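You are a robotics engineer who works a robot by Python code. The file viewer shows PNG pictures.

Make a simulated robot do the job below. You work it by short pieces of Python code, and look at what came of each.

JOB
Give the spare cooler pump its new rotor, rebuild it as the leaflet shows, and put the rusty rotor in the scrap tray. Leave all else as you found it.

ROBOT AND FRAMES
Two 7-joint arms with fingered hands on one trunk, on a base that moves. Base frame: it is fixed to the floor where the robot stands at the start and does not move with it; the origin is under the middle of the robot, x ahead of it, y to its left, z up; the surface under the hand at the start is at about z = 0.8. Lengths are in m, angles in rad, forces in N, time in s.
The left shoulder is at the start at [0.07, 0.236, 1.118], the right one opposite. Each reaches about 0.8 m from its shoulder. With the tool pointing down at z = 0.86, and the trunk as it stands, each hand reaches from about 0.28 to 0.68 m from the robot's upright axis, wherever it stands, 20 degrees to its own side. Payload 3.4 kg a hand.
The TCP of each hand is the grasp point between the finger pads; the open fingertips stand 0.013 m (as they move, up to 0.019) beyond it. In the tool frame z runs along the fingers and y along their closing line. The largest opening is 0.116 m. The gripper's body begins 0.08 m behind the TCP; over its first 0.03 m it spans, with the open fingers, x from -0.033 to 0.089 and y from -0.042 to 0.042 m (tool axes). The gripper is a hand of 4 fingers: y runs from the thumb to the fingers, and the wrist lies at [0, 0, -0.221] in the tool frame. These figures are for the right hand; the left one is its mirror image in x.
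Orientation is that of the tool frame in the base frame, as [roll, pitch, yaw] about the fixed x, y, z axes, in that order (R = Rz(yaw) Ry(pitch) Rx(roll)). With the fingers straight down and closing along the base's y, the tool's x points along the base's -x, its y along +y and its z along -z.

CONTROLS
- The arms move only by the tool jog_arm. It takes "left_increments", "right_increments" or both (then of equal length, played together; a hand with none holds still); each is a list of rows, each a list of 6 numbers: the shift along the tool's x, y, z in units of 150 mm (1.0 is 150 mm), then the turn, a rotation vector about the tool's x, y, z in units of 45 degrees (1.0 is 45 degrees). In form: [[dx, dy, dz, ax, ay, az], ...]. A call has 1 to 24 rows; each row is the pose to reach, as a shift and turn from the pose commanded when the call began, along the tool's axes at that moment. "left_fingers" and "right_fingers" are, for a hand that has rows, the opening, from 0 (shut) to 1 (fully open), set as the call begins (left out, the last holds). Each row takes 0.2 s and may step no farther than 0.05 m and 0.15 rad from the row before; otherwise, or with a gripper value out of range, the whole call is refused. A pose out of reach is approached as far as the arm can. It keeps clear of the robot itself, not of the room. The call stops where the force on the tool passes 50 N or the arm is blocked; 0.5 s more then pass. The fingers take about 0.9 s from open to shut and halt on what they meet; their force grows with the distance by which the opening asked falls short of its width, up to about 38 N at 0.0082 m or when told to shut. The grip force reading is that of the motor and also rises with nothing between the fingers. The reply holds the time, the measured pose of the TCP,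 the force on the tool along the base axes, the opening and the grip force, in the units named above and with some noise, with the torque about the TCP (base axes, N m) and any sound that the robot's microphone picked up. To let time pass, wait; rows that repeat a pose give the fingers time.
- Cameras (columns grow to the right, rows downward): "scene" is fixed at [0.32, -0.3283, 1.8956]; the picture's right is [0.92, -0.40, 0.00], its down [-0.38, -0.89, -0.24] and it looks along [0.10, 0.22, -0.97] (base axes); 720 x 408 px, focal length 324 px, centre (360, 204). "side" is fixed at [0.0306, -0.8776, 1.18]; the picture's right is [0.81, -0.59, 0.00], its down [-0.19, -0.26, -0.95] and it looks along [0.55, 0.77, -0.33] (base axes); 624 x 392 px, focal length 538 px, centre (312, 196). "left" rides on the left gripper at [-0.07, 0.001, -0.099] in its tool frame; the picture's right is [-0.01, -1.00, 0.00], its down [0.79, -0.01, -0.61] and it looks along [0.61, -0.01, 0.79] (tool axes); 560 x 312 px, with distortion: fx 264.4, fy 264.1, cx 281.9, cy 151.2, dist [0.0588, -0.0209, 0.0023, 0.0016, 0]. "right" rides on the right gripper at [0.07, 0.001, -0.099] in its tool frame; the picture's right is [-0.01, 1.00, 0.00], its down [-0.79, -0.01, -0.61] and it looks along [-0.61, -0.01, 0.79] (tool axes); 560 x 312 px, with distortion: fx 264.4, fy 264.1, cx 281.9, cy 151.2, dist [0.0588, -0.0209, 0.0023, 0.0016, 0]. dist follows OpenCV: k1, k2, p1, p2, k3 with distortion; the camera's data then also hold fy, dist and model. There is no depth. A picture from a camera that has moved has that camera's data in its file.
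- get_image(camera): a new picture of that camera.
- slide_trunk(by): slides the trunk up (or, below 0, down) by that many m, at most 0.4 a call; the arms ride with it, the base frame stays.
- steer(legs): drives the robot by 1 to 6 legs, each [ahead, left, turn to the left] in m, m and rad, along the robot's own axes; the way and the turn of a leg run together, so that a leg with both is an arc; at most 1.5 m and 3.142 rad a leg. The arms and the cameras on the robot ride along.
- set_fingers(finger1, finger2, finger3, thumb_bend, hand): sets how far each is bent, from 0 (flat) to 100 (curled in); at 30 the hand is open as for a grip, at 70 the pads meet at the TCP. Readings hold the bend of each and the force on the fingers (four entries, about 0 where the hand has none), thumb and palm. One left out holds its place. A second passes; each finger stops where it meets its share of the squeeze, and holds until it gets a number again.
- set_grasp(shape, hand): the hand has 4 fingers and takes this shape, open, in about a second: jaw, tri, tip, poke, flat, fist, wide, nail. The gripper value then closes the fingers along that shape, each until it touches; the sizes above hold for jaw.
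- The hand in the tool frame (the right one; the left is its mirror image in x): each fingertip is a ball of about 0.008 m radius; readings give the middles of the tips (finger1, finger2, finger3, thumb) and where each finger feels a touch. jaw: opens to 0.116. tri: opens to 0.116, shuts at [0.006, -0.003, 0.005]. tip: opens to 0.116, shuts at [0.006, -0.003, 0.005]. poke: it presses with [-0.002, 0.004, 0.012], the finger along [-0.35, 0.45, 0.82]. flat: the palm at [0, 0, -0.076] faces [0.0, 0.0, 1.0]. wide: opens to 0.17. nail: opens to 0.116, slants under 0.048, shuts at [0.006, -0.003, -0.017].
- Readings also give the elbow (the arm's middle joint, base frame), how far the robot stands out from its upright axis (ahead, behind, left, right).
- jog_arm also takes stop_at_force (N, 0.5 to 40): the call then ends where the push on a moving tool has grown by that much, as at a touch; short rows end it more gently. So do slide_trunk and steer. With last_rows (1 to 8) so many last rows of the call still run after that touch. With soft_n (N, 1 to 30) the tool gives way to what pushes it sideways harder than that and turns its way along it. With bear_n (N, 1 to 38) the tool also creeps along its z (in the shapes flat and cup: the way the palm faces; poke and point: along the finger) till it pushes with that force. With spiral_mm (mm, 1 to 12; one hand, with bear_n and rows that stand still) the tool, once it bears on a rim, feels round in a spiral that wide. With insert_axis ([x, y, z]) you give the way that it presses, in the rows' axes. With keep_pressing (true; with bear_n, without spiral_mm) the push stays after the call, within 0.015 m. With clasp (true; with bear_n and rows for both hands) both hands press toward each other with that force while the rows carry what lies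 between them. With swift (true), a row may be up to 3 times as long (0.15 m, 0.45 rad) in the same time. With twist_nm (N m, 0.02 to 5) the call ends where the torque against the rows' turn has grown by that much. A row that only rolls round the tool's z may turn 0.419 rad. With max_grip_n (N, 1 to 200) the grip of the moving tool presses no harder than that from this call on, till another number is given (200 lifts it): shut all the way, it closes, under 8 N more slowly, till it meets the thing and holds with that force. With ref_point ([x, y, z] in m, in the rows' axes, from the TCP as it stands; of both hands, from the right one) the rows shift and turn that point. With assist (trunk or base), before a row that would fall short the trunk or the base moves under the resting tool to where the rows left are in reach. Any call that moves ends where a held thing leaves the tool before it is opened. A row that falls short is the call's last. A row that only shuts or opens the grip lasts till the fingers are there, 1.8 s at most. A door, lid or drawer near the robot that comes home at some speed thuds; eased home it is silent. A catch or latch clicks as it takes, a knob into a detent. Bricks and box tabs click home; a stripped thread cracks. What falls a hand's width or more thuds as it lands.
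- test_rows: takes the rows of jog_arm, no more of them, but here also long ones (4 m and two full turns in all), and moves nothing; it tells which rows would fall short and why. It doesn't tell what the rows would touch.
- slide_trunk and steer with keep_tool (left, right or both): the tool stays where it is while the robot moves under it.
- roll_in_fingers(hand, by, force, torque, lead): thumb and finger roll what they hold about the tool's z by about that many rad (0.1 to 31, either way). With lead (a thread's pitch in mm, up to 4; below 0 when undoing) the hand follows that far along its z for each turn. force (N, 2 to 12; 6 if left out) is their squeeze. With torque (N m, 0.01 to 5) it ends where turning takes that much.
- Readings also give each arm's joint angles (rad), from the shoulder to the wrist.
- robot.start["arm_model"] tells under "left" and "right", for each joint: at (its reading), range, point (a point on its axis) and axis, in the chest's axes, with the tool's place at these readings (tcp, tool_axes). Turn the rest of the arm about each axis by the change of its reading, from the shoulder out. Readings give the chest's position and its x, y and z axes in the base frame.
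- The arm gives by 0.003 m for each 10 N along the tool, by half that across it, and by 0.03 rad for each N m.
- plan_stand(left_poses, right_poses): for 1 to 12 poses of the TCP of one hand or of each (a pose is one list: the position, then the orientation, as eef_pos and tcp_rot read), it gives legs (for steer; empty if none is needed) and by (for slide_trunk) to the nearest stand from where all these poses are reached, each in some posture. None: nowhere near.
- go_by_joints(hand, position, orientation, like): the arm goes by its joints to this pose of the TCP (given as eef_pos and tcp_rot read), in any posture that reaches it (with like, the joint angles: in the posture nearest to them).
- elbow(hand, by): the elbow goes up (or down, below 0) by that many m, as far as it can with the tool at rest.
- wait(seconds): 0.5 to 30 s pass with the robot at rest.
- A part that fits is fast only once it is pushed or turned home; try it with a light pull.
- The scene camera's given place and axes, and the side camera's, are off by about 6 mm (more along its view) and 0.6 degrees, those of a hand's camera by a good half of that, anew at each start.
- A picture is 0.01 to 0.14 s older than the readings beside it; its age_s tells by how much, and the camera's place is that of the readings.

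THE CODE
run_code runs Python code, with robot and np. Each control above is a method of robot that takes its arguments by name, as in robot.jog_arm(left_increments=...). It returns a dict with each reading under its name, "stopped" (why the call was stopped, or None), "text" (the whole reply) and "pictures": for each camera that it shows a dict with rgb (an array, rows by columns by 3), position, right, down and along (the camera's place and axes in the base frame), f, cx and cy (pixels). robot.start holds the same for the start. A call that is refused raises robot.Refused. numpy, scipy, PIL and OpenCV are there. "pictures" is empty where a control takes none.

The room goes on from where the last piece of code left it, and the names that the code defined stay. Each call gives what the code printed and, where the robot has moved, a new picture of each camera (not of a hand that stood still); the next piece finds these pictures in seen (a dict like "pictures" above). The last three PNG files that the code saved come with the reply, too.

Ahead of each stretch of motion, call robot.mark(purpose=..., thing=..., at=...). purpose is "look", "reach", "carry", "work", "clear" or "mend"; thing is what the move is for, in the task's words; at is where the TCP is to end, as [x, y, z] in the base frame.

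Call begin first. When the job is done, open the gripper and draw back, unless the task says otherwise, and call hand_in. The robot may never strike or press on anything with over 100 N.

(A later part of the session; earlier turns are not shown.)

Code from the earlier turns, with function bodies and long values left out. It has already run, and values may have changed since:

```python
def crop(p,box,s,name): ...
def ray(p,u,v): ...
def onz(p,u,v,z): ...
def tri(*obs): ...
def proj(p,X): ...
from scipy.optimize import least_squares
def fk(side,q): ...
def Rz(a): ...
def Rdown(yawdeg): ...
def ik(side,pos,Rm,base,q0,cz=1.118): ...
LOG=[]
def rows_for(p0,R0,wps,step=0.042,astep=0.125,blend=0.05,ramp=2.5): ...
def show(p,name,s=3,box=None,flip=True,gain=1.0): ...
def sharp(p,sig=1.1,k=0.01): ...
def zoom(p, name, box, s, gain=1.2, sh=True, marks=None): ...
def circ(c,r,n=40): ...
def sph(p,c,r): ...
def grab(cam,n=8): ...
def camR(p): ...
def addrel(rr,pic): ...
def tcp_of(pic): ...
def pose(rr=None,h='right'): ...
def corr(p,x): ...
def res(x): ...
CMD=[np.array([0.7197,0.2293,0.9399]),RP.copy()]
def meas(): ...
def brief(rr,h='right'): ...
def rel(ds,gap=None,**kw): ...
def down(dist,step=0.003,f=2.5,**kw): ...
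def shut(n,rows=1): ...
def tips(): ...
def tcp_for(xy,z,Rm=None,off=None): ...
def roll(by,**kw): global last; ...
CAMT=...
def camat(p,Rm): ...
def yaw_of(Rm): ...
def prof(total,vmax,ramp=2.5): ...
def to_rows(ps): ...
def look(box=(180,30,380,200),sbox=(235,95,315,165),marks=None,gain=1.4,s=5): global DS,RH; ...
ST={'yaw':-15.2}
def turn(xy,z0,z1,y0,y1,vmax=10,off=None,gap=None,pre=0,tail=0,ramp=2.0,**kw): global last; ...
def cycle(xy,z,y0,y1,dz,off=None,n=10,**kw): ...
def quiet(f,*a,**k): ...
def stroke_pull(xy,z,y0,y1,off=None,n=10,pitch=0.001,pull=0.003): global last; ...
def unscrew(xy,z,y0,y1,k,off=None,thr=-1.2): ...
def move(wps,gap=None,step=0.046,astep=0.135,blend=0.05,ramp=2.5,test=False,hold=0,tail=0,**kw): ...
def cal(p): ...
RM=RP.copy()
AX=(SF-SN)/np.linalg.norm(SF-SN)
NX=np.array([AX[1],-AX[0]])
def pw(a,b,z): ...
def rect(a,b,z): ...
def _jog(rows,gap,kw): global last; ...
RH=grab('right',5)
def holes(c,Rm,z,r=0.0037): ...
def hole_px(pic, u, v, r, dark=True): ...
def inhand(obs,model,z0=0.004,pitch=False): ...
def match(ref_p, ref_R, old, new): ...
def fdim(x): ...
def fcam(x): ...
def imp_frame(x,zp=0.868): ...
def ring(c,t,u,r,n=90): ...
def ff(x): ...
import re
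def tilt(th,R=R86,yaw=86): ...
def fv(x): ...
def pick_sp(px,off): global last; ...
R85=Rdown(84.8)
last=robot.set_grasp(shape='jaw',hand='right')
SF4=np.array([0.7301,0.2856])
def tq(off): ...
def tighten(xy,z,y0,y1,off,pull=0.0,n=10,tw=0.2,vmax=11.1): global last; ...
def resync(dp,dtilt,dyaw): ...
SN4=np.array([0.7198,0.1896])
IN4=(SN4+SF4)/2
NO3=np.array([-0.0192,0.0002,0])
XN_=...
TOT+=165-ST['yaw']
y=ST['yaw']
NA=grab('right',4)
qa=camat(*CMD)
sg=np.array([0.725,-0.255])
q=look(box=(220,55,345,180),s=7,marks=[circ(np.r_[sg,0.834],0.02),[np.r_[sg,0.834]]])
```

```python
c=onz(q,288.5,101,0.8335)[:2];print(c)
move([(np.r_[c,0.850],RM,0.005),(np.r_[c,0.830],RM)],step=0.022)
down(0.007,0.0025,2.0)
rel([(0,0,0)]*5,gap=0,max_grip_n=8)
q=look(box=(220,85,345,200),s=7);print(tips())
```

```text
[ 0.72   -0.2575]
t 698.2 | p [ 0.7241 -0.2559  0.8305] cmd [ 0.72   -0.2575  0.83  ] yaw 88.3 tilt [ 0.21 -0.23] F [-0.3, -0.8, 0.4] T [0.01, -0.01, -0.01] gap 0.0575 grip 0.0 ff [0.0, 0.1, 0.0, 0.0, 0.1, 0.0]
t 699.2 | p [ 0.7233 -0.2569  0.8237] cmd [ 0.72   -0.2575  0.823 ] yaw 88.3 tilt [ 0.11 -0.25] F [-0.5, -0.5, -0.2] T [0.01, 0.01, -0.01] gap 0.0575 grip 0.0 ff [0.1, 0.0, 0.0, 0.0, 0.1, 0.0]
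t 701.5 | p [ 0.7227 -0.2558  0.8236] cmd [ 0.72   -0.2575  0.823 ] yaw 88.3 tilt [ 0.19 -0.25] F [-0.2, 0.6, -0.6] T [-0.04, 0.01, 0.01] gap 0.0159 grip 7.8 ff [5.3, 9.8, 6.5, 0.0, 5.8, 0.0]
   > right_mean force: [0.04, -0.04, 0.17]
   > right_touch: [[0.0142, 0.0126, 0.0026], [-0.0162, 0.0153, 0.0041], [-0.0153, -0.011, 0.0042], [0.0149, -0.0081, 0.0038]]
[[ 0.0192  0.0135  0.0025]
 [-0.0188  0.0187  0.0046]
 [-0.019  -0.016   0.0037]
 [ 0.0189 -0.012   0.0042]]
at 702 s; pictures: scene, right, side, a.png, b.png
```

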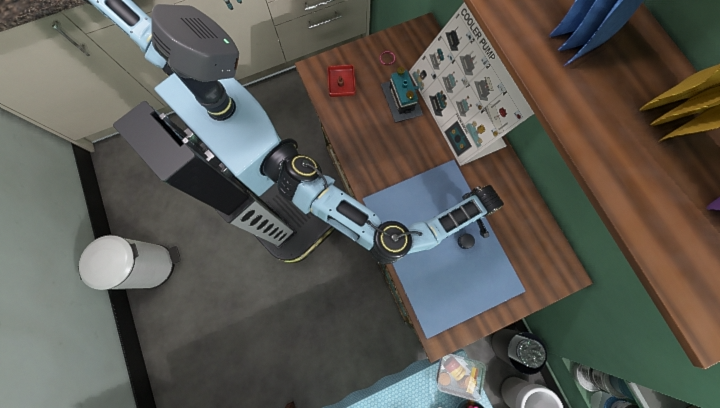

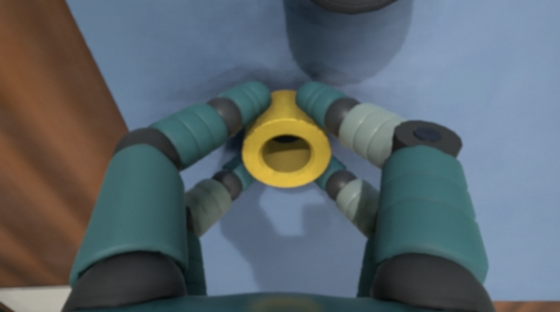

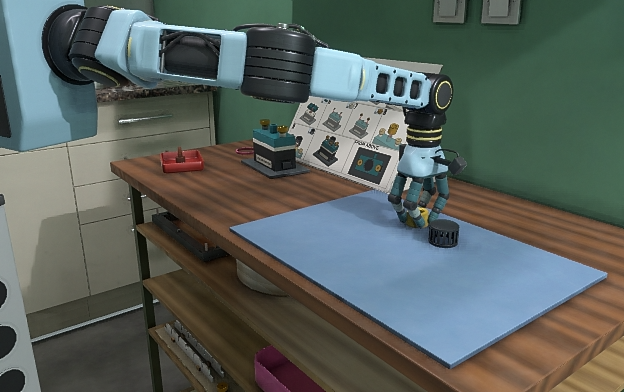

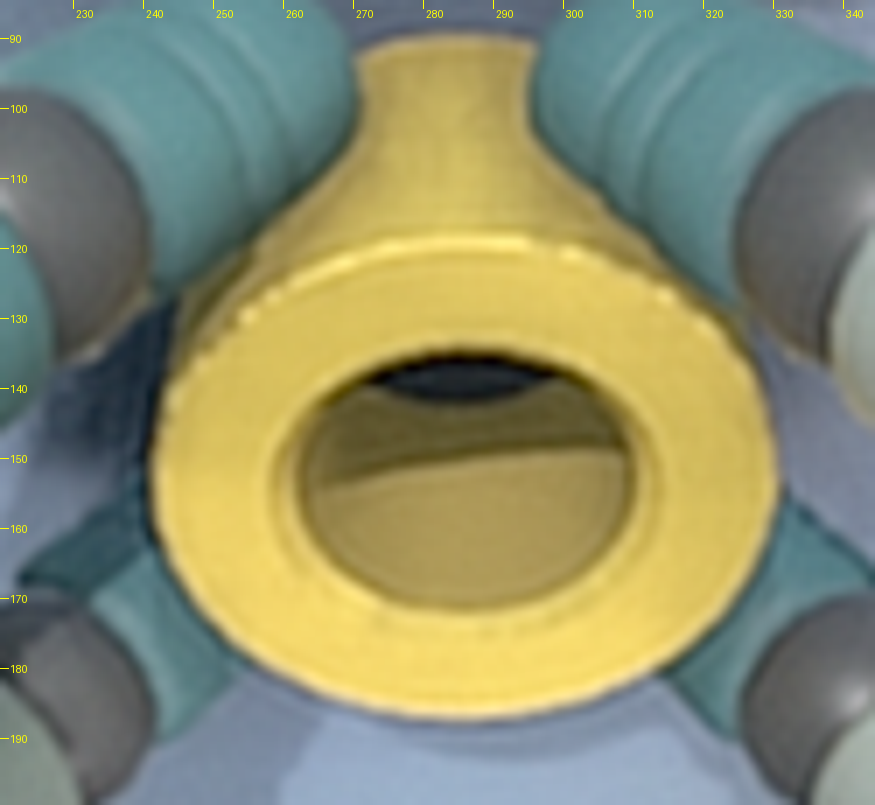

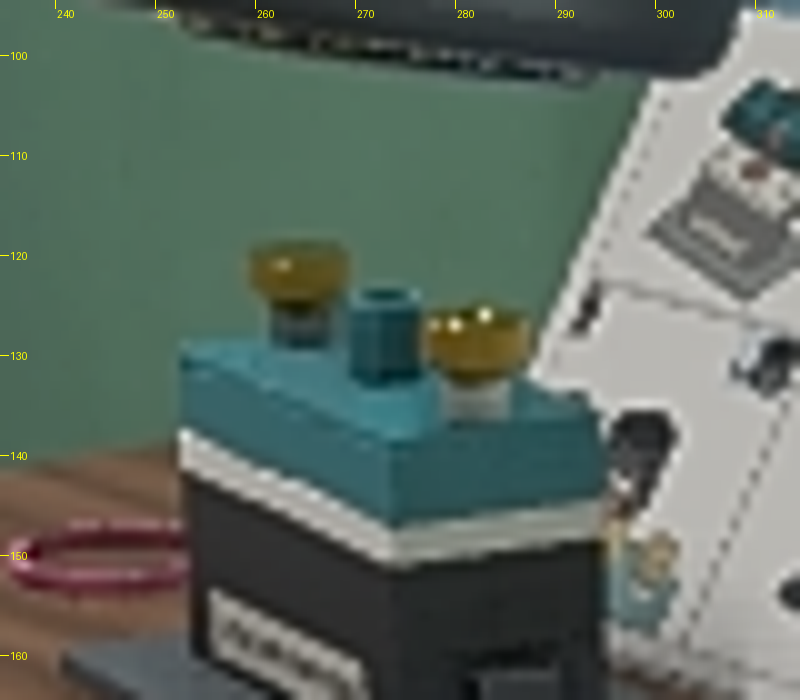

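```python
def fitring(pts,r,z0,zs=0.002):
    def f(x):
        P=np.array([proj(CAMT,X) for X in circ(x,r,360)]);return np.r_[[np.min(np.linalg.norm(P-e,axis=1)) for e in pts],(x[2]-z0)/zs]
    x0=onz(CAMT,*np.mean(pts,0),z0);s=least_squares(f,x0,x_scale=1e-3,diff_step=None);return s.x,s.fun.round(1)
print(fitring([(241.3,152),(330.7,152),(286,118),(286,187.3)],0.01925,-0.0095))
h=fitring([(262,153),(310.5,153),(286,134.2),(286,172)],0.0105,-0.0095);print(h)
GO=np.r_[h[0][:2],0];IN5=np.array([0.7258,0.2370])
robot.mark(purpose='carry',thing='yellow sponge ring',at=tcp_for(IN5,0.907,R85,GO).round(4).tolist())
p=CMD[0].copy()
move([(p+[0,0,0.075],RM),(np.array([0.722,0.02,0.96]),R85),(tcp_for(IN5,0.958,R85,GO),R85,0.015),(tcp_for(IN5,0.936,R85,GO),R85)],step=0.055,swift=True)
SN5=IN5-0.048*AX;SF5=IN5+0.048*AX
mkS=[[np.r_[SN5,0.912]],circ(np.r_[SN5,0.913],0.0125),circ(np.r_[IN5,0.910],0.0095),circ(np.r_[IN5,0.8903],0.0095),circ(np.r_[SF5,0.913],0.0125),[np.r_[SF5,0.912]]]
q=look(box=(225,0,345,225),s=5,marks=mkS);print(tips())
```

```text
(array([-0.0016,  0.0027, -0.0095]), array([ 0.2,  0.3,  0.1,  0.4, -0. ]))
(array([-0.0006,  0.0029, -0.0092]), array([0.1, 0.1, 0.2, 0.1, 0.1]))
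t 705.3 | p [0.7287 0.2378 0.9355] cmd [0.7286 0.2361 0.936 ] yaw 84.9 tilt [ 0.13 -0.29] F [-0.4, 0.4, -0.1] T [-0.03, 0.01, 0.0] gap 0.016 grip 7.5 ff [6.6, 9.9, 7.7, 0.0, 6.2, 0.1]
   > right_touch: [[0.0141, 0.012, 0.0027], [-0.0146, 0.0154, 0.004], [-0.0153, -0.0123, 0.0043], [0.0144, -0.0084, 0.0039]]
[[ 0.0192  0.0135  0.0025]
 [-0.0194  0.0187  0.0039]
 [-0.019  -0.016   0.0037]
 [ 0.0189 -0.012   0.0042]]
at 705 s; pictures: scene, right, side, a.png, b.png
```

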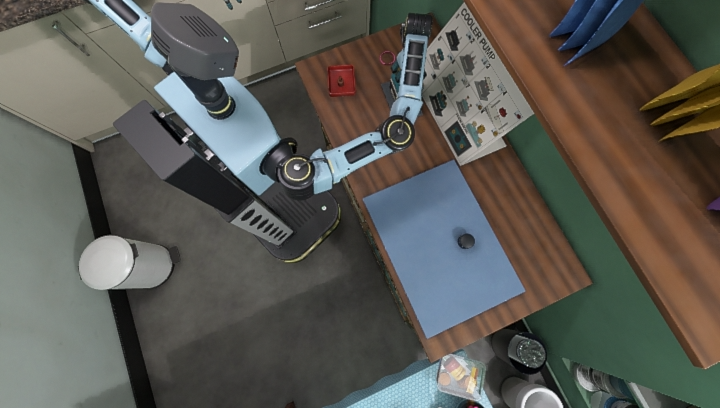

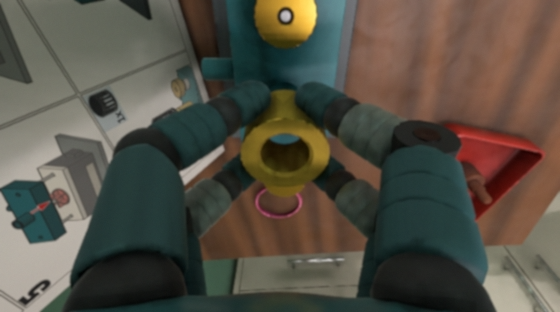

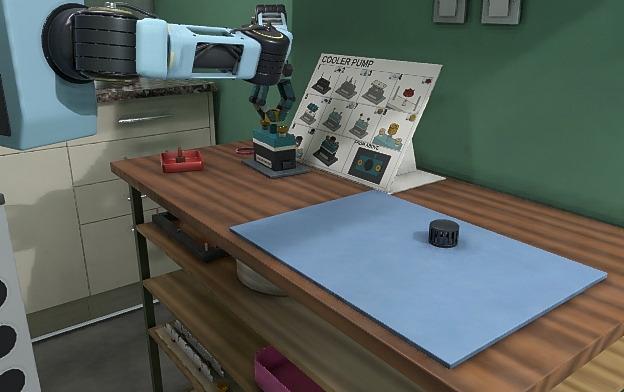

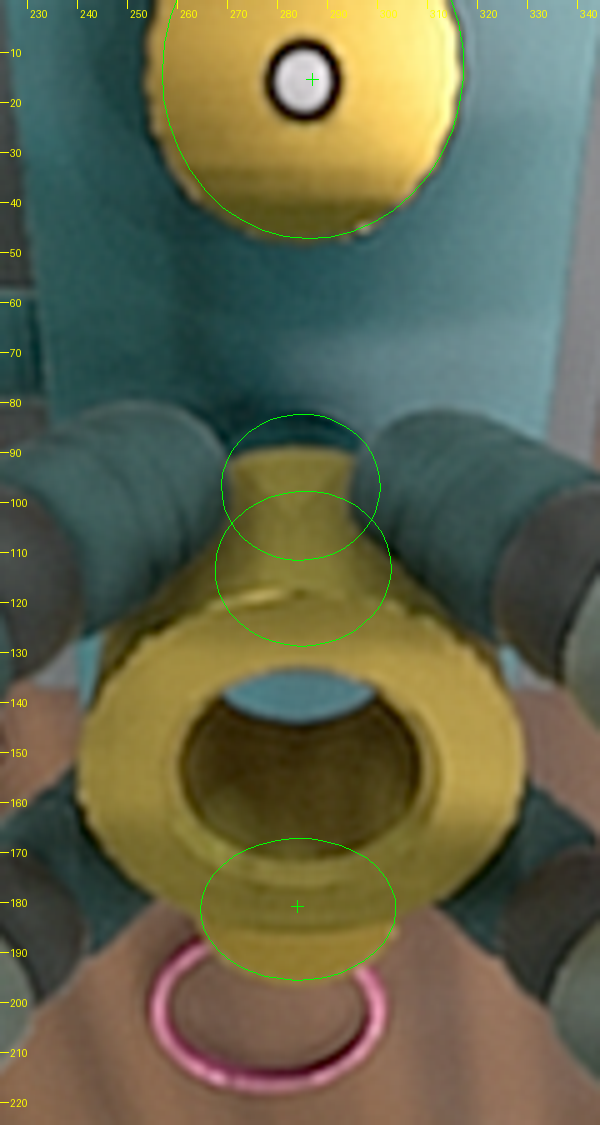

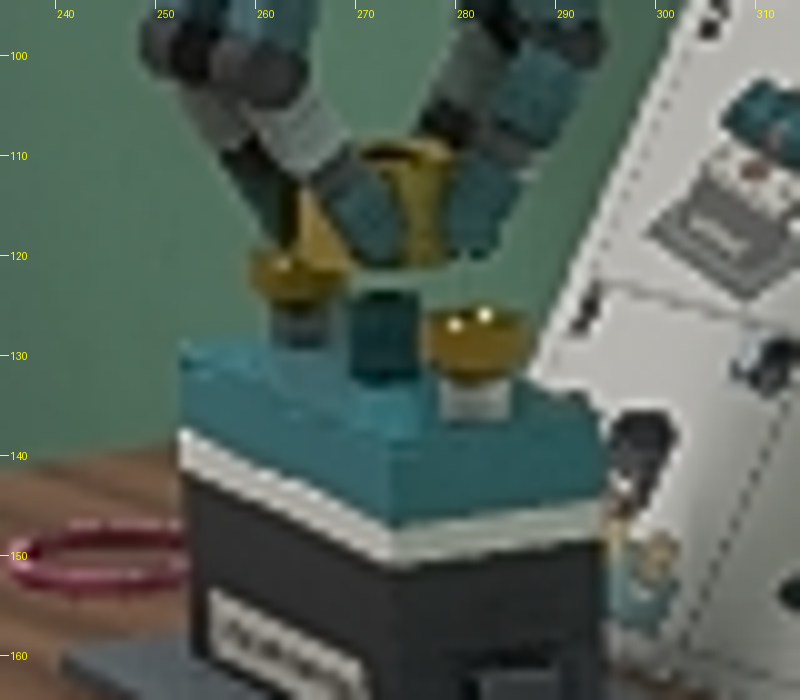

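```python
s=np.array([-0.0003,0.0002,0])
rel([s+[0,0,-0.003],s+[0,0,-0.006]]+[s+[0,0,-0.006-0.002*(i+1)] for i in range(4)]+[s+[0,0,-0.014-0.0035*(i+1)] for i in range(3)]+[s+[0,0,-0.0245-0.002*(i+1)] for i in range(4)],stop_at_force=2.5)
q=look(box=(225,0,345,260),s=4,marks=mkS);print(tips())
```

```text
t 708.6 | p [0.7295 0.2373 0.9055] cmd [0.7283 0.2363 0.906 ] yaw 84.9 tilt [ 0.13 -0.29] F [-1.0, -1.2, 1.9] T [-0.01, -0.01, -0.02] gap 0.0127 grip 8.0 ff [7.7, 6.3, 6.6, 0.0, 6.1, 0.0]
   > right_touch: [[0.0142, 0.0115, 0.0112], [-0.0148, 0.0138, 0.0101], [-0.0142, -0.0108, 0.0094], [0.0153, -0.0095, 0.0096]]
   > stopped in row 13 (right hand): the force on the tool changed by as much as was asked; the commanded pose now lies on the row's line, as far along as the tool got
[[ 0.0186  0.0125  0.0022]
 [-0.0186  0.0138  0.0035]
 [-0.0198 -0.0112  0.0024]
 [ 0.0188 -0.0094  0.0034]]
at 709 s; pictures: scene, right, side, a.png, b.png
```

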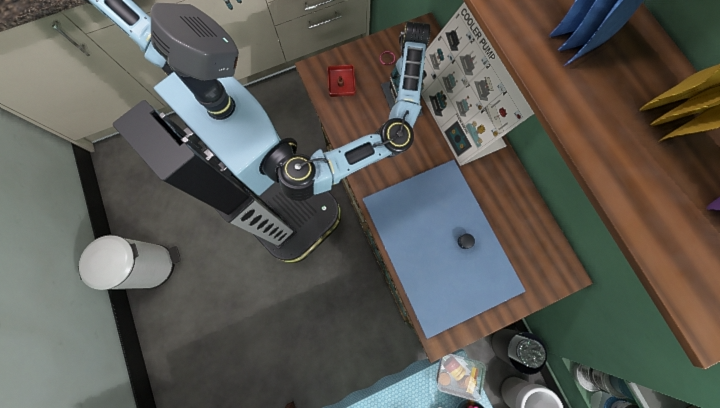

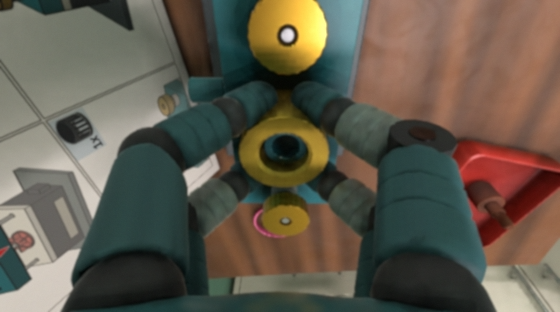

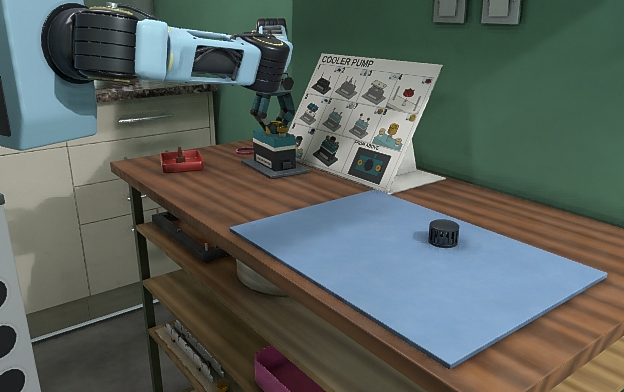

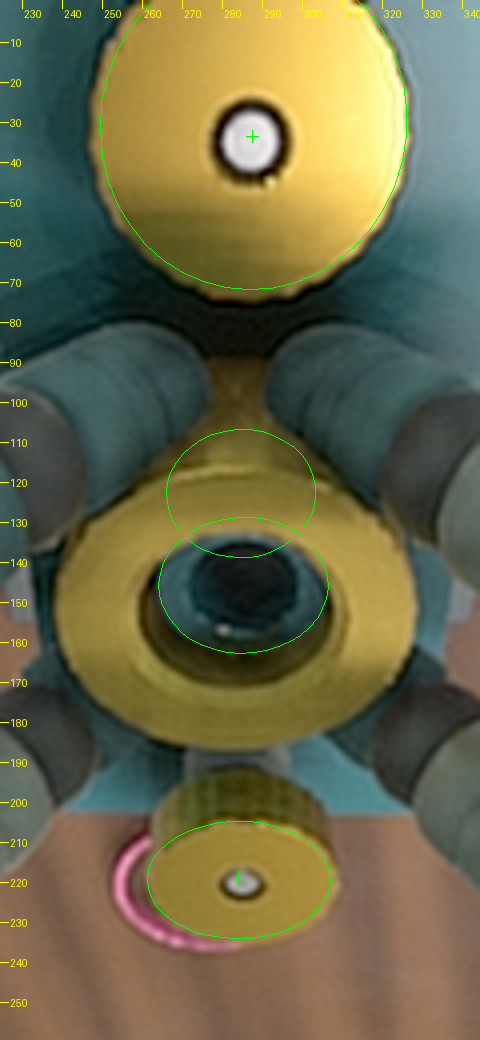

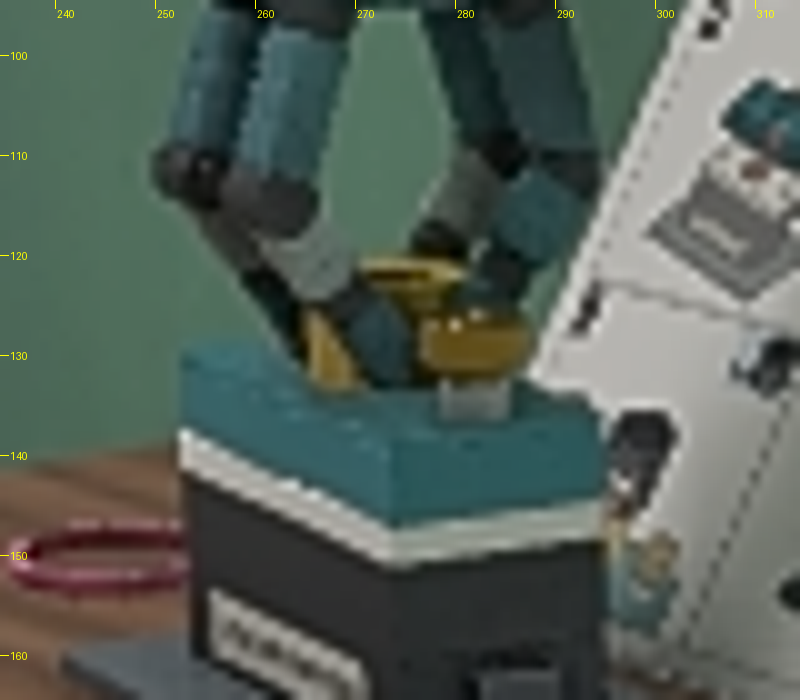

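```python
robot.mark(purpose='clear',thing='yellow sponge ring',at=[0.7283,0.2363,0.955])
p=CMD[0].copy()
move([(np.r_[p[:2],0.955],CMD[1])],gap=0.050,hold=2)
SA=grab('right',4);qa=camat(*CMD);qa['rgb']=SA['rgb'];QA=qa
cg=np.array([0.698,-0.337])
robot.mark(purpose='reach',thing='black cage',at=[0.698,-0.337,0.826])
move([(np.array([0.715,0.0,0.955]),RM),(np.r_[cg,0.925],RM),(np.r_[cg,0.872],RM)],gap=0.066,step=0.06,swift=True)
q=look(box=(210,35,355,180),s=6,gain=1.8,marks=[circ(np.r_[cg,0.837],0.024),circ(np.r_[cg,0.807],0.024),[np.r_[cg,0.837]]])
zoom(qa,'c.png',(225,0,345,190),5,marks=[[np.r_[SN5,0.912]],[np.r_[SF5,0.912]],circ(np.r_[IN5,0.9165],0.01925),circ(np.r_[IN5,0.910],0.006)])
```

```text
t 710.7 | p [0.7304 0.2376 0.954 ] cmd [0.7283 0.2363 0.955 ] yaw 84.9 tilt [ 0.17 -0.25] F [-0.4, 0.7, -0.3] T [0.0, 0.01, -0.01] gap 0.0498 grip 0.1 ff [0.0, 0.1, 0.1, 0.0, 0.1, 0.0]
t 714.4 | p [ 0.7028 -0.336   0.8737] cmd [ 0.698 -0.337  0.872] yaw 88.4 tilt [ 0.17 -0.25] F [-0.6, 0.1, -0.7] T [-0.01, 0.03, -0.02] gap 0.0656 grip 0.1 ff [0.1, 0.0, 0.0, 0.1, 0.0, 0.0]
at 714 s; pictures: scene, right, side, a.png, b.png, c.png
```

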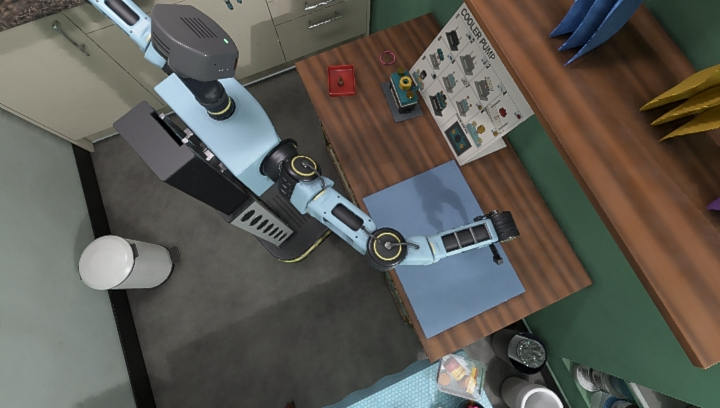

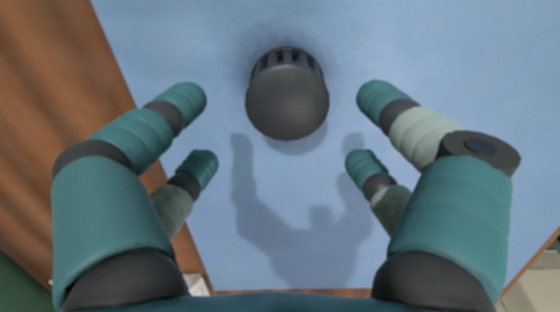

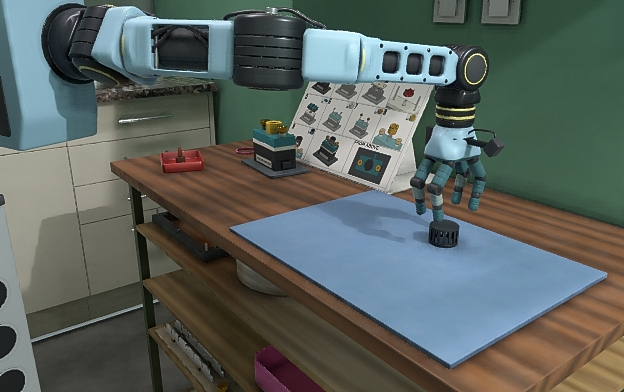

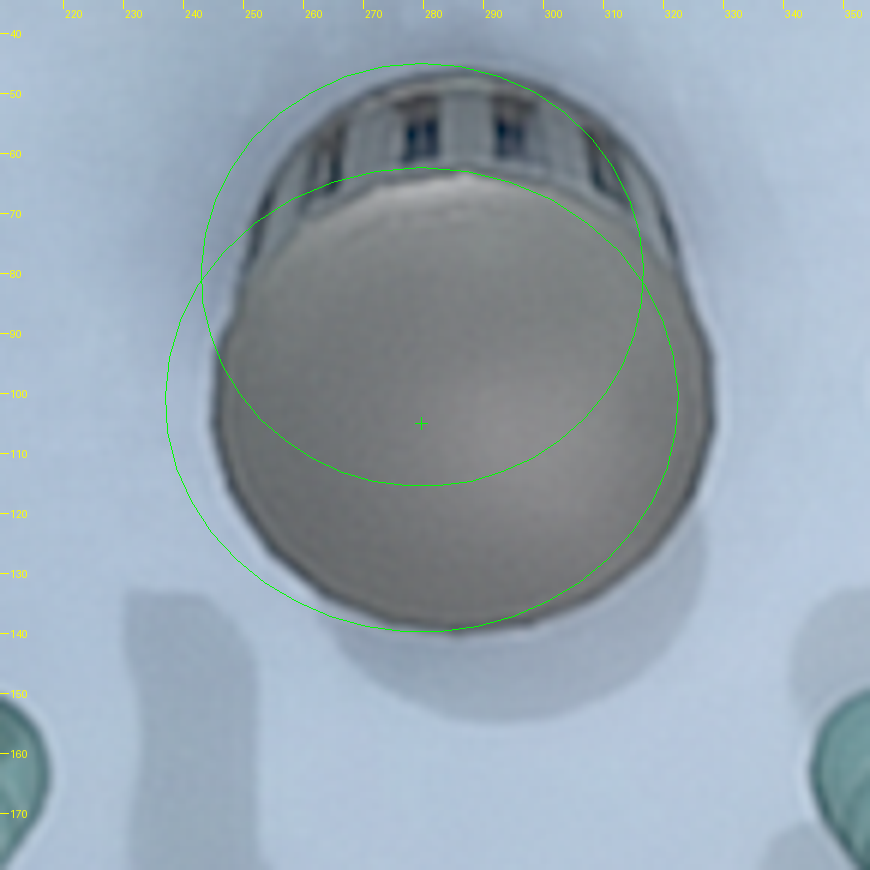

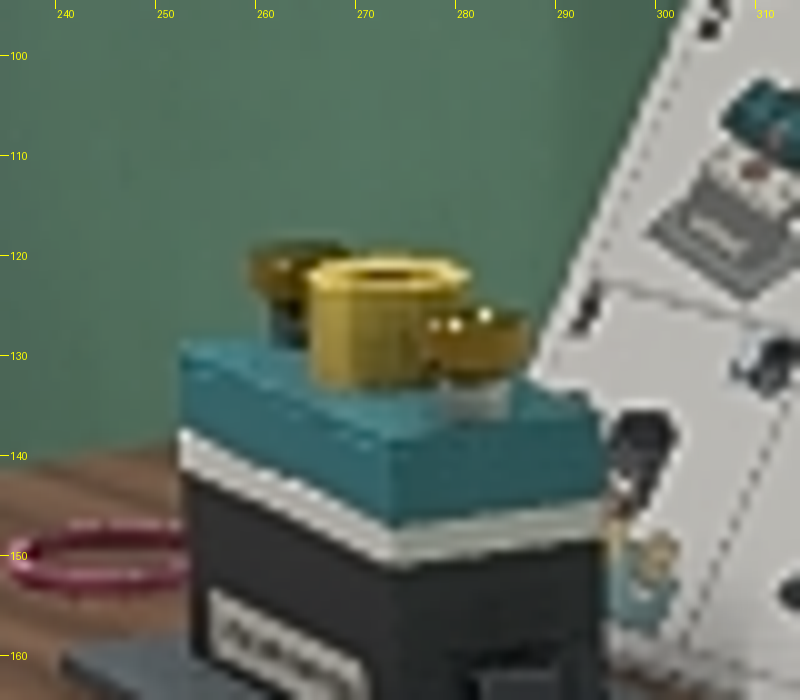

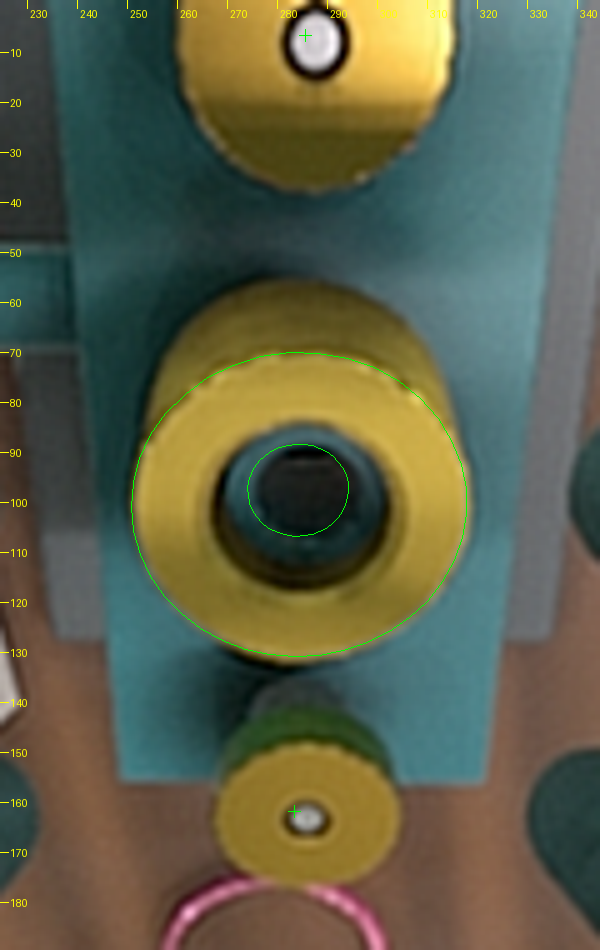

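```python
c=onz(q,286.7,105.4,0.8355)[:2];print(c)
move([(np.r_[c,0.855],RM,0.005),(np.r_[c,0.8265],RM)],step=0.02)
rel([(0,0,0)]*5,gap=0,max_grip_n=16)
q=look(box=(210,70,355,215),s=6,gain=1.8);print(tips())
```

```text
[ 0.6941 -0.3358]
t 715.6 | p [ 0.6979 -0.3353  0.8268] cmd [ 0.6941 -0.3358  0.8265] yaw 88.4 tilt [ 0.14 -0.24] F [-0.5, -0.9, 0.5] T [0.0, 0.05, 0.02] gap 0.0656 grip 0.1 ff [0.0, 0.0, 0.0, 0.0, 0.0, 0.0]
t 718.0 | p [ 0.6981 -0.3351  0.8268] cmd [ 0.6941 -0.3358  0.8265] yaw 88.4 tilt [ 0.18 -0.24] F [1.0, 0.1, -0.8] T [0.0, -0.01, -0.02] gap 0.0303 grip 15.7 ff [15.4, 17.0, 13.3, 0.1, 16.1, 0.1]
   > right_mean force: [0.09, -0.13, -0.01]
   > right_touch: [[0.0147, 0.0203, 0.0036], [-0.0158, 0.0196, 0.0046], [-0.0142, -0.0175, 0.004], [0.0174, -0.0162, 0.0037]]
[[ 0.0189  0.0246  0.0043]
 [-0.0184  0.0243  0.0035]
 [-0.0197 -0.0219  0.0043]
 [ 0.0186 -0.0199  0.0044]]
at 718 s; pictures: scene, right, side, a.png, b.png
```

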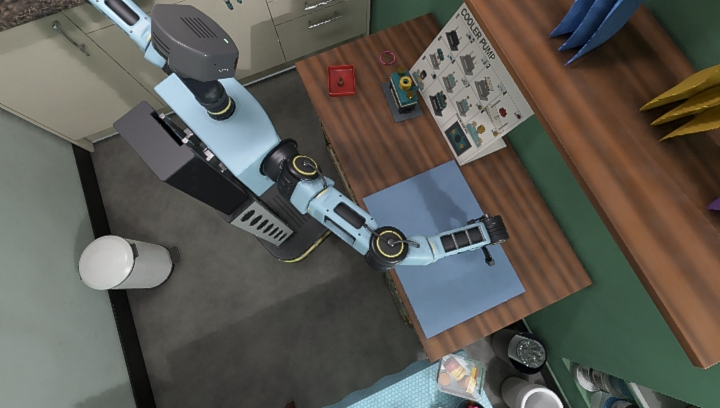

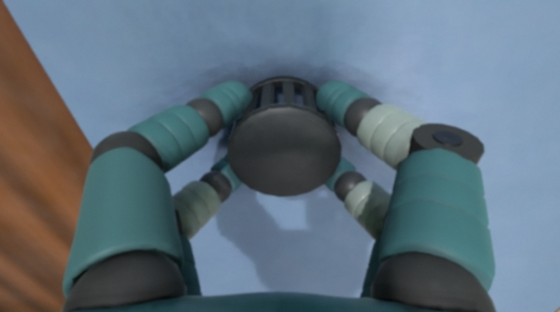

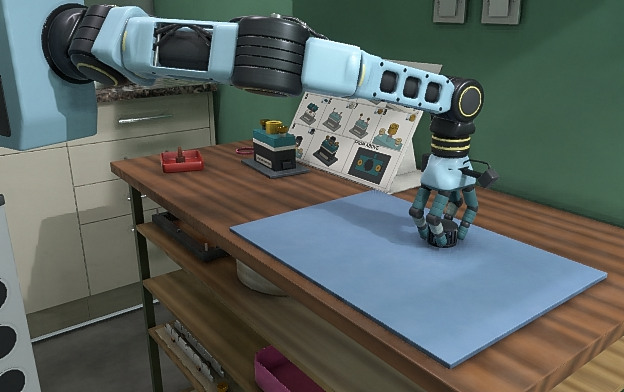

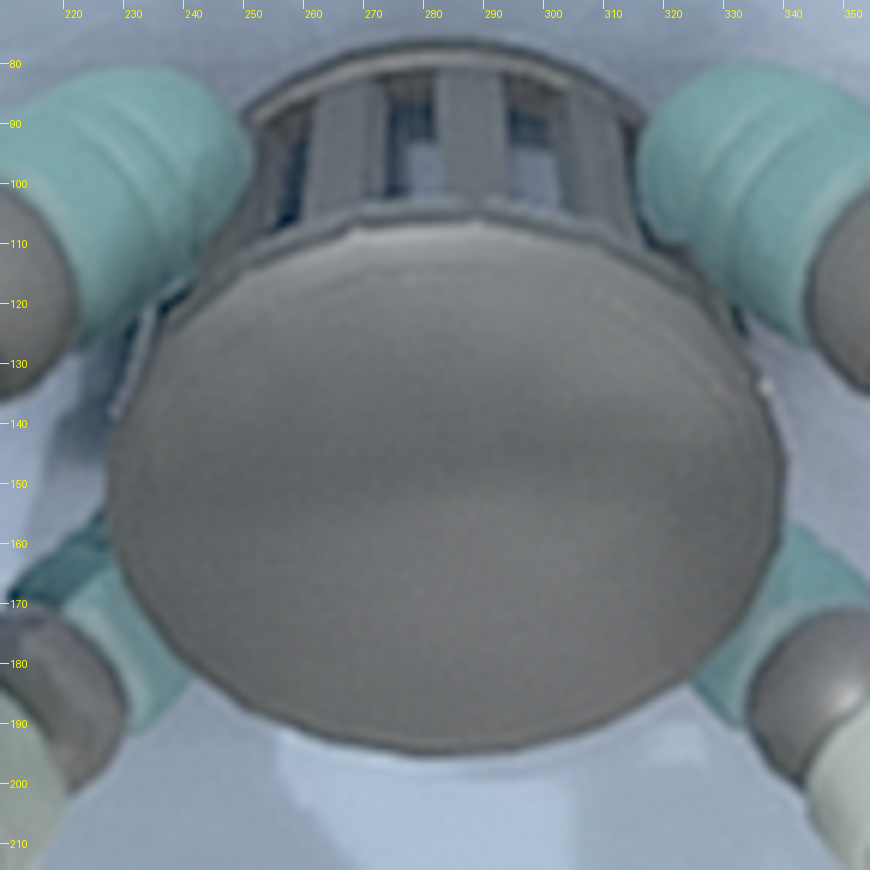

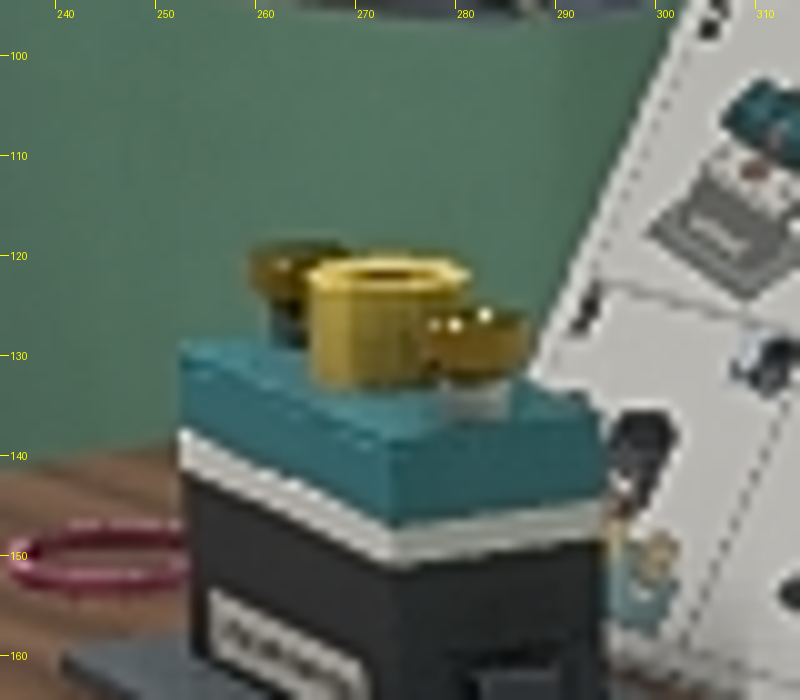

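```python
h=fitring([(227.3,150),(340.7,149),(284,105.8),(284,195.5),(250,187.5),(324,183.3)],0.0238,-0.0102);print(h)
KO=np.r_[h[0][:2],0]
print(onz(QA,287.7,7.8,0.912),onz(QA,286,163.3,0.912),onz(QA,285.3,103.5,0.9165))
IN6=np.array([0.7252,0.2372])
robot.mark(purpose='carry',thing='black cage',at=tcp_for(IN6,0.910,R85,KO).round(4).tolist())
p=CMD[0].copy()
move([(p+[0,0,0.075],RM),(np.array([0.718,0.0,0.968]),R85),(tcp_for(IN6,0.966,R85,KO),R85,0.015),(tcp_for(IN6,0.944,R85,KO),R85)],step=0.055,swift=True)
SN6=IN6-0.048*AX;SF6=IN6+0.048*AX
mkC=[[np.r_[SN6,0.912]],circ(np.r_[SN6,0.913],0.0128),circ(np.r_[IN6,0.8903],0.01925),circ(np.r_[IN6,0.9165],0.01925)]
q=look(box=(210,0,355,215),s=5,gain=1.8,marks=mkC);print(tips())
```

```text
(array([ 0.0004,  0.0018, -0.0122]), array([ 0.4,  0.4,  0.5,  0.4,  0.5,  0.7, -1. ]))
[0.7199 0.1899 0.912 ] [0.729  0.2863 0.912 ] [0.7252 0.2375 0.9165]
t 722.2 | p [0.7291 0.2385 0.9451] cmd [0.727  0.2374 0.944 ] yaw 85.2 tilt [0.38 0.  ] F [-0.2, 0.2, 0.2] T [0.03, 0.03, 0.0] gap 0.0294 grip 16.4 ff [17.6, 19.3, 14.6, 0.0, 17.5, 0.0]
   > right_touch: [[0.0156, 0.0188, 0.0038], [-0.0156, 0.0188, 0.0028], [-0.0166, -0.0185, 0.0041], [0.0164, -0.0162, 0.0039]]
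[[ 0.0196  0.0237  0.004 ]
 [-0.0193  0.0234  0.0042]
 [-0.0193 -0.0207  0.0046]
 [ 0.0186 -0.0199  0.0044]]
at 722 s; pictures: scene, right, side, a.png, b.png
```

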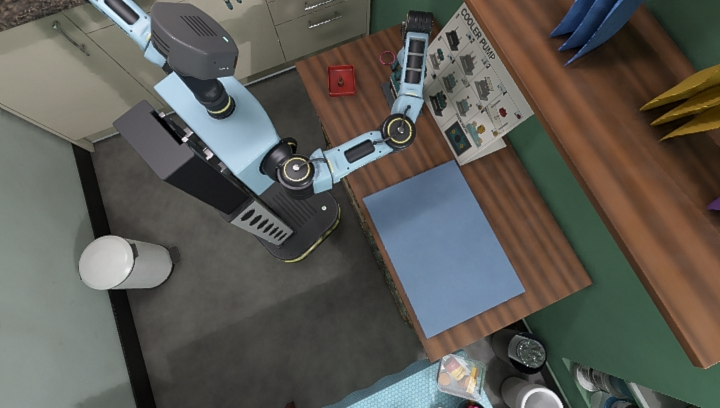

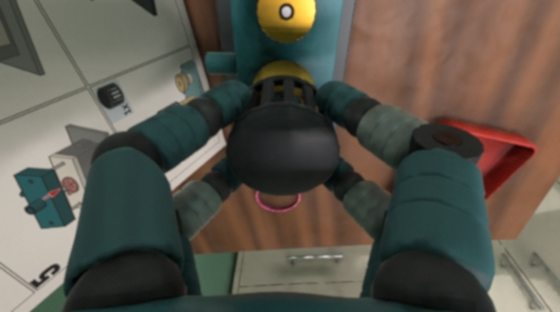

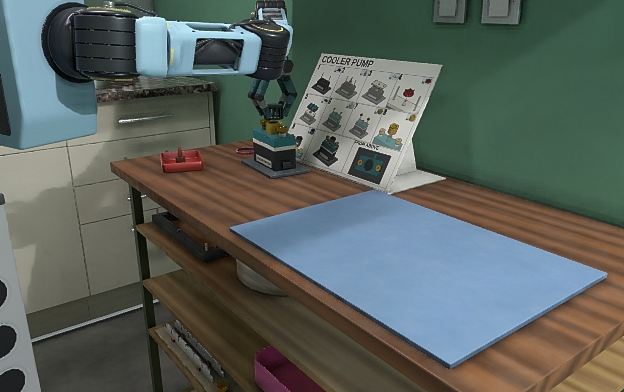

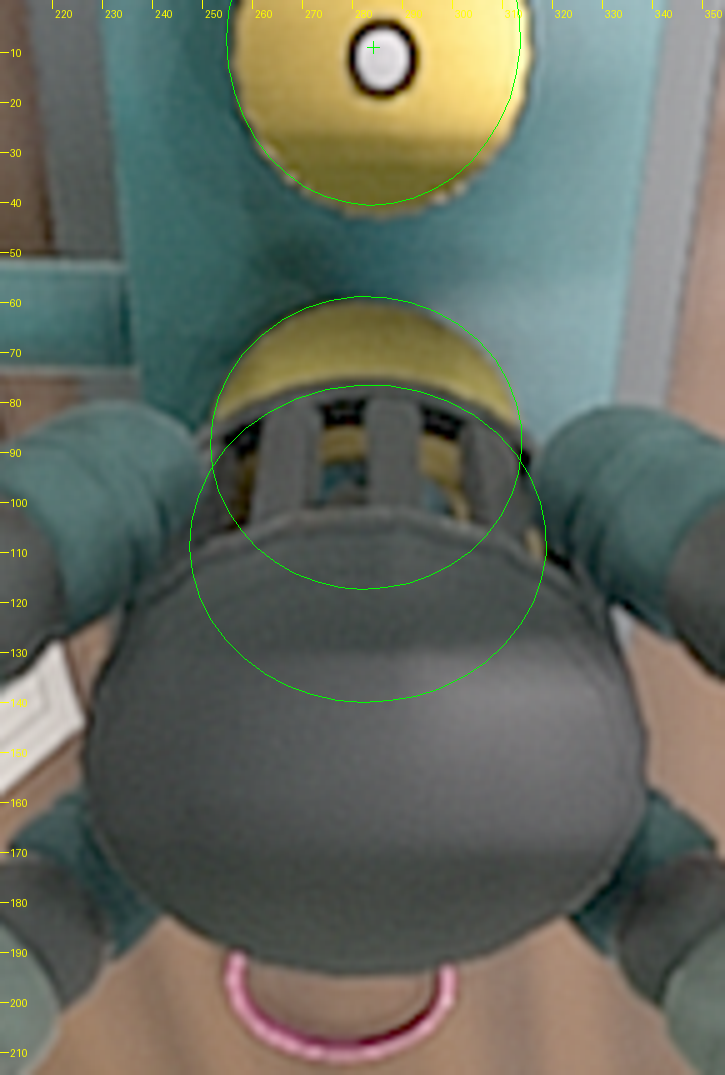

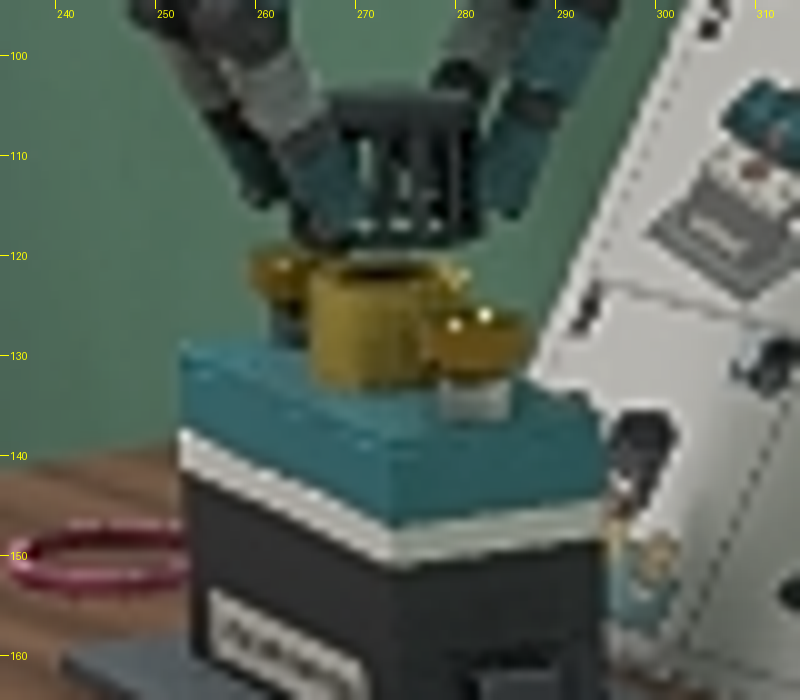

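```python
s=np.r_[-0.0010*NX+0.0010*AX,0]
rel([s+[0,0,-0.003],s+[0,0,-0.005]]+[s+[0,0,-0.005-0.002*(i+1)] for i in range(4)]+[s+[0,0,-0.013-0.004*(i+1)] for i in range(4)]+[s+[0,0,-0.029-0.002*(i+1)] for i in range(4)],stop_at_force=3)
print([l for l in last['text'].split('\n') if 'heard' in l or 'sound' in l])
q=look(box=(210,0,355,250),s=4,gain=1.8,marks=mkC);print(tips())
```

```text
t 724.4 | p [0.7278 0.2401 0.9292] cmd [0.7261 0.2385 0.9297] yaw 85.2 tilt [ 0.32 -0.12] F [0.5, 1.0, -0.3] T [0.0, -0.01, -0.01] gap 0.0295 grip 16.0 ff [18.2, 19.9, 15.3, 0.0, 17.9, 0.0]
   > right_touch: [[0.0158, 0.0185, 0.0037], [-0.0161, 0.0193, 0.0037], [-0.0151, -0.0168, 0.0035], [0.017, -0.0161, 0.0042]]
   > stopped in row 8 (right hand): the force on the tool changed by as much as was asked; the commanded pose now lies on the row's line, as far along as the tool got
[]
[[ 0.0196  0.0237  0.004 ]
 [-0.0193  0.0234  0.0042]
 [-0.0193 -0.0207  0.0046]
 [ 0.0194 -0.0214  0.0044]]
at 724 s; pictures: scene, right, side, a.png, b.png
```

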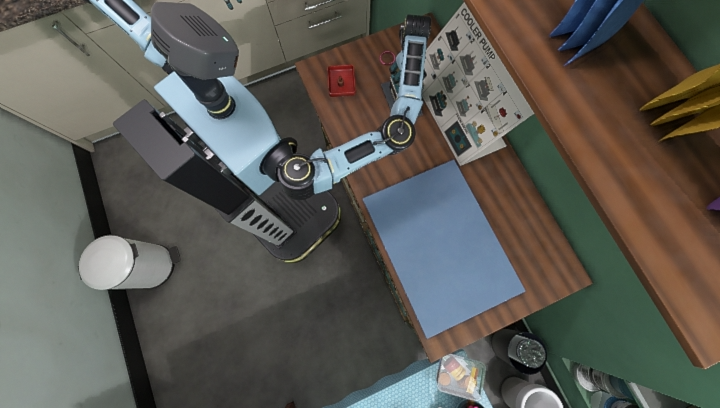

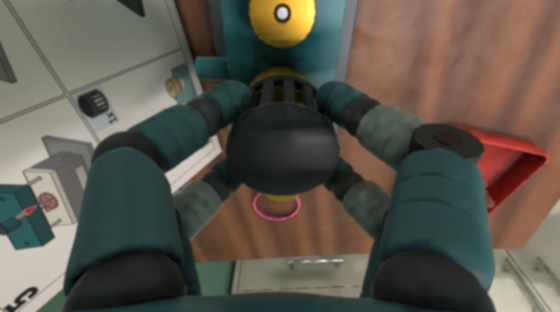

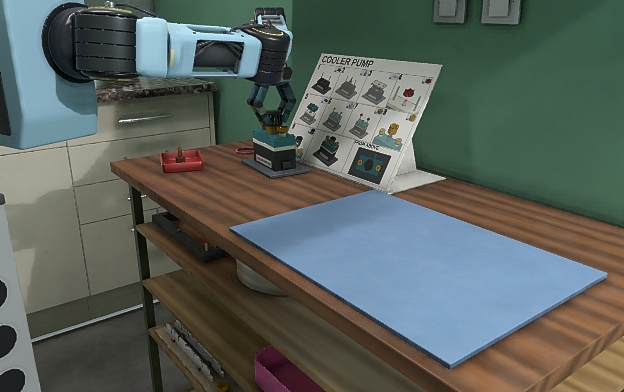

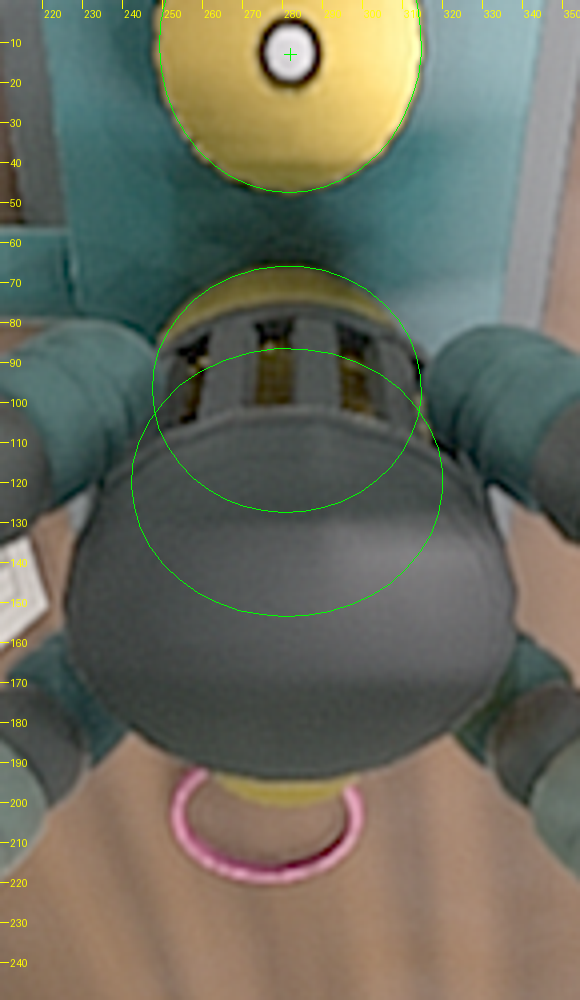

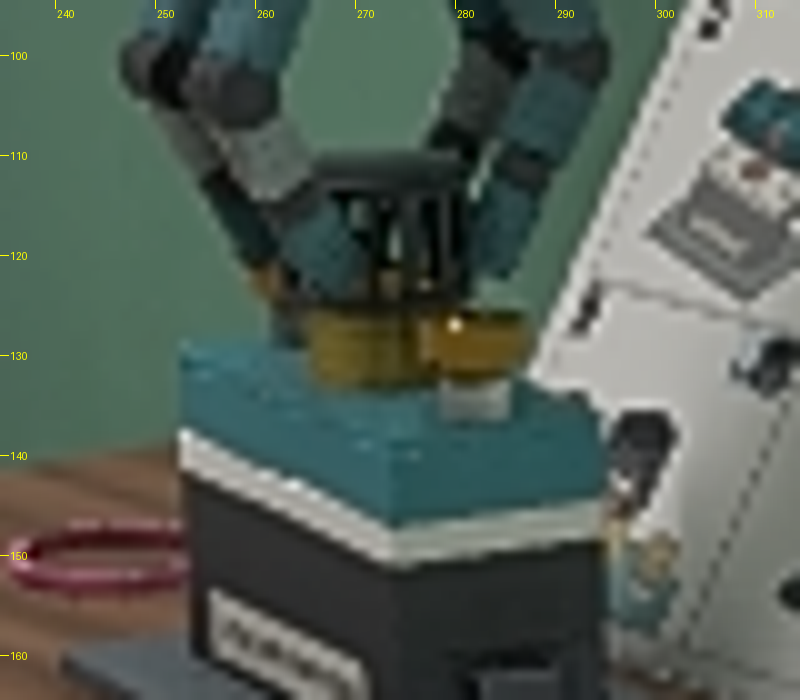

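```python
DS=grab('side',16);zoom(DS,'a.png',(255,100,295,140),22,gain=2.0,sh=False)
zoom(q,'b.png',(240,55,325,120),11,gain=2.4)
import cv2
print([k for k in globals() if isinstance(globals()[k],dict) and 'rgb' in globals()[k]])
for l in LOG[:14]:
    g=re.search(r'right_finger_gap: ([\d.]+)',l);f=re.search(r'right_ft_force: (.*)',l);tt=re.search(r'time: ([\d.]+)',l);pp=re.search(r'right_eef_pos: (.*)',l)
    print(tt.group(1),pp.group(1),g.group(1),f.group(1),[x for x in l.split('\n') if 'heard' in x or 'stopped' in x or 'sound' in x])
```

```text
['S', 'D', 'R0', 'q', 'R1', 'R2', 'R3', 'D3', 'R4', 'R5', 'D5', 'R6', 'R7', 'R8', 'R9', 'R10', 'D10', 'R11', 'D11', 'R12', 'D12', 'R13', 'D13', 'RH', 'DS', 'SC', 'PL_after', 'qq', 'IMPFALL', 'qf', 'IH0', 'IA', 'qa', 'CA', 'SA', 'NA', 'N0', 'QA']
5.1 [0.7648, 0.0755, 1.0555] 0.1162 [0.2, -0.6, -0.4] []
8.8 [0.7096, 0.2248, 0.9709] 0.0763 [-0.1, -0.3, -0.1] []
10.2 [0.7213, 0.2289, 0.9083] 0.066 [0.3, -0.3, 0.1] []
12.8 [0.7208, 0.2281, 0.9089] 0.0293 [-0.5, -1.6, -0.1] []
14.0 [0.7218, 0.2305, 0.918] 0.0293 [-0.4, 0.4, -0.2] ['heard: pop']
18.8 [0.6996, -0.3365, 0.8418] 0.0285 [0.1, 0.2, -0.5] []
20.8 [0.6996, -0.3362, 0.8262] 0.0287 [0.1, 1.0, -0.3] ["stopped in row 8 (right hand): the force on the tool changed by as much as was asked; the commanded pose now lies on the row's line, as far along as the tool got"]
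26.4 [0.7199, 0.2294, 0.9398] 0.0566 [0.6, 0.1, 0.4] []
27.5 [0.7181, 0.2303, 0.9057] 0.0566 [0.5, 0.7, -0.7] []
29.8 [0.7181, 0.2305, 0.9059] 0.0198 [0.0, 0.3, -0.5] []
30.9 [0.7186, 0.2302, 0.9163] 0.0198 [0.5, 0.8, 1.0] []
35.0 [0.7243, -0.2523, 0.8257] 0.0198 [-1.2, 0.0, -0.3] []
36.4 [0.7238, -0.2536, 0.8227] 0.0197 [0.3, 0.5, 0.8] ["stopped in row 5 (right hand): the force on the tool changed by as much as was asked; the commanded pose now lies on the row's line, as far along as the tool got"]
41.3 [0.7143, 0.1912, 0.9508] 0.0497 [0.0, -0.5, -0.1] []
at 724 s; pictures: a.png, b.png
```

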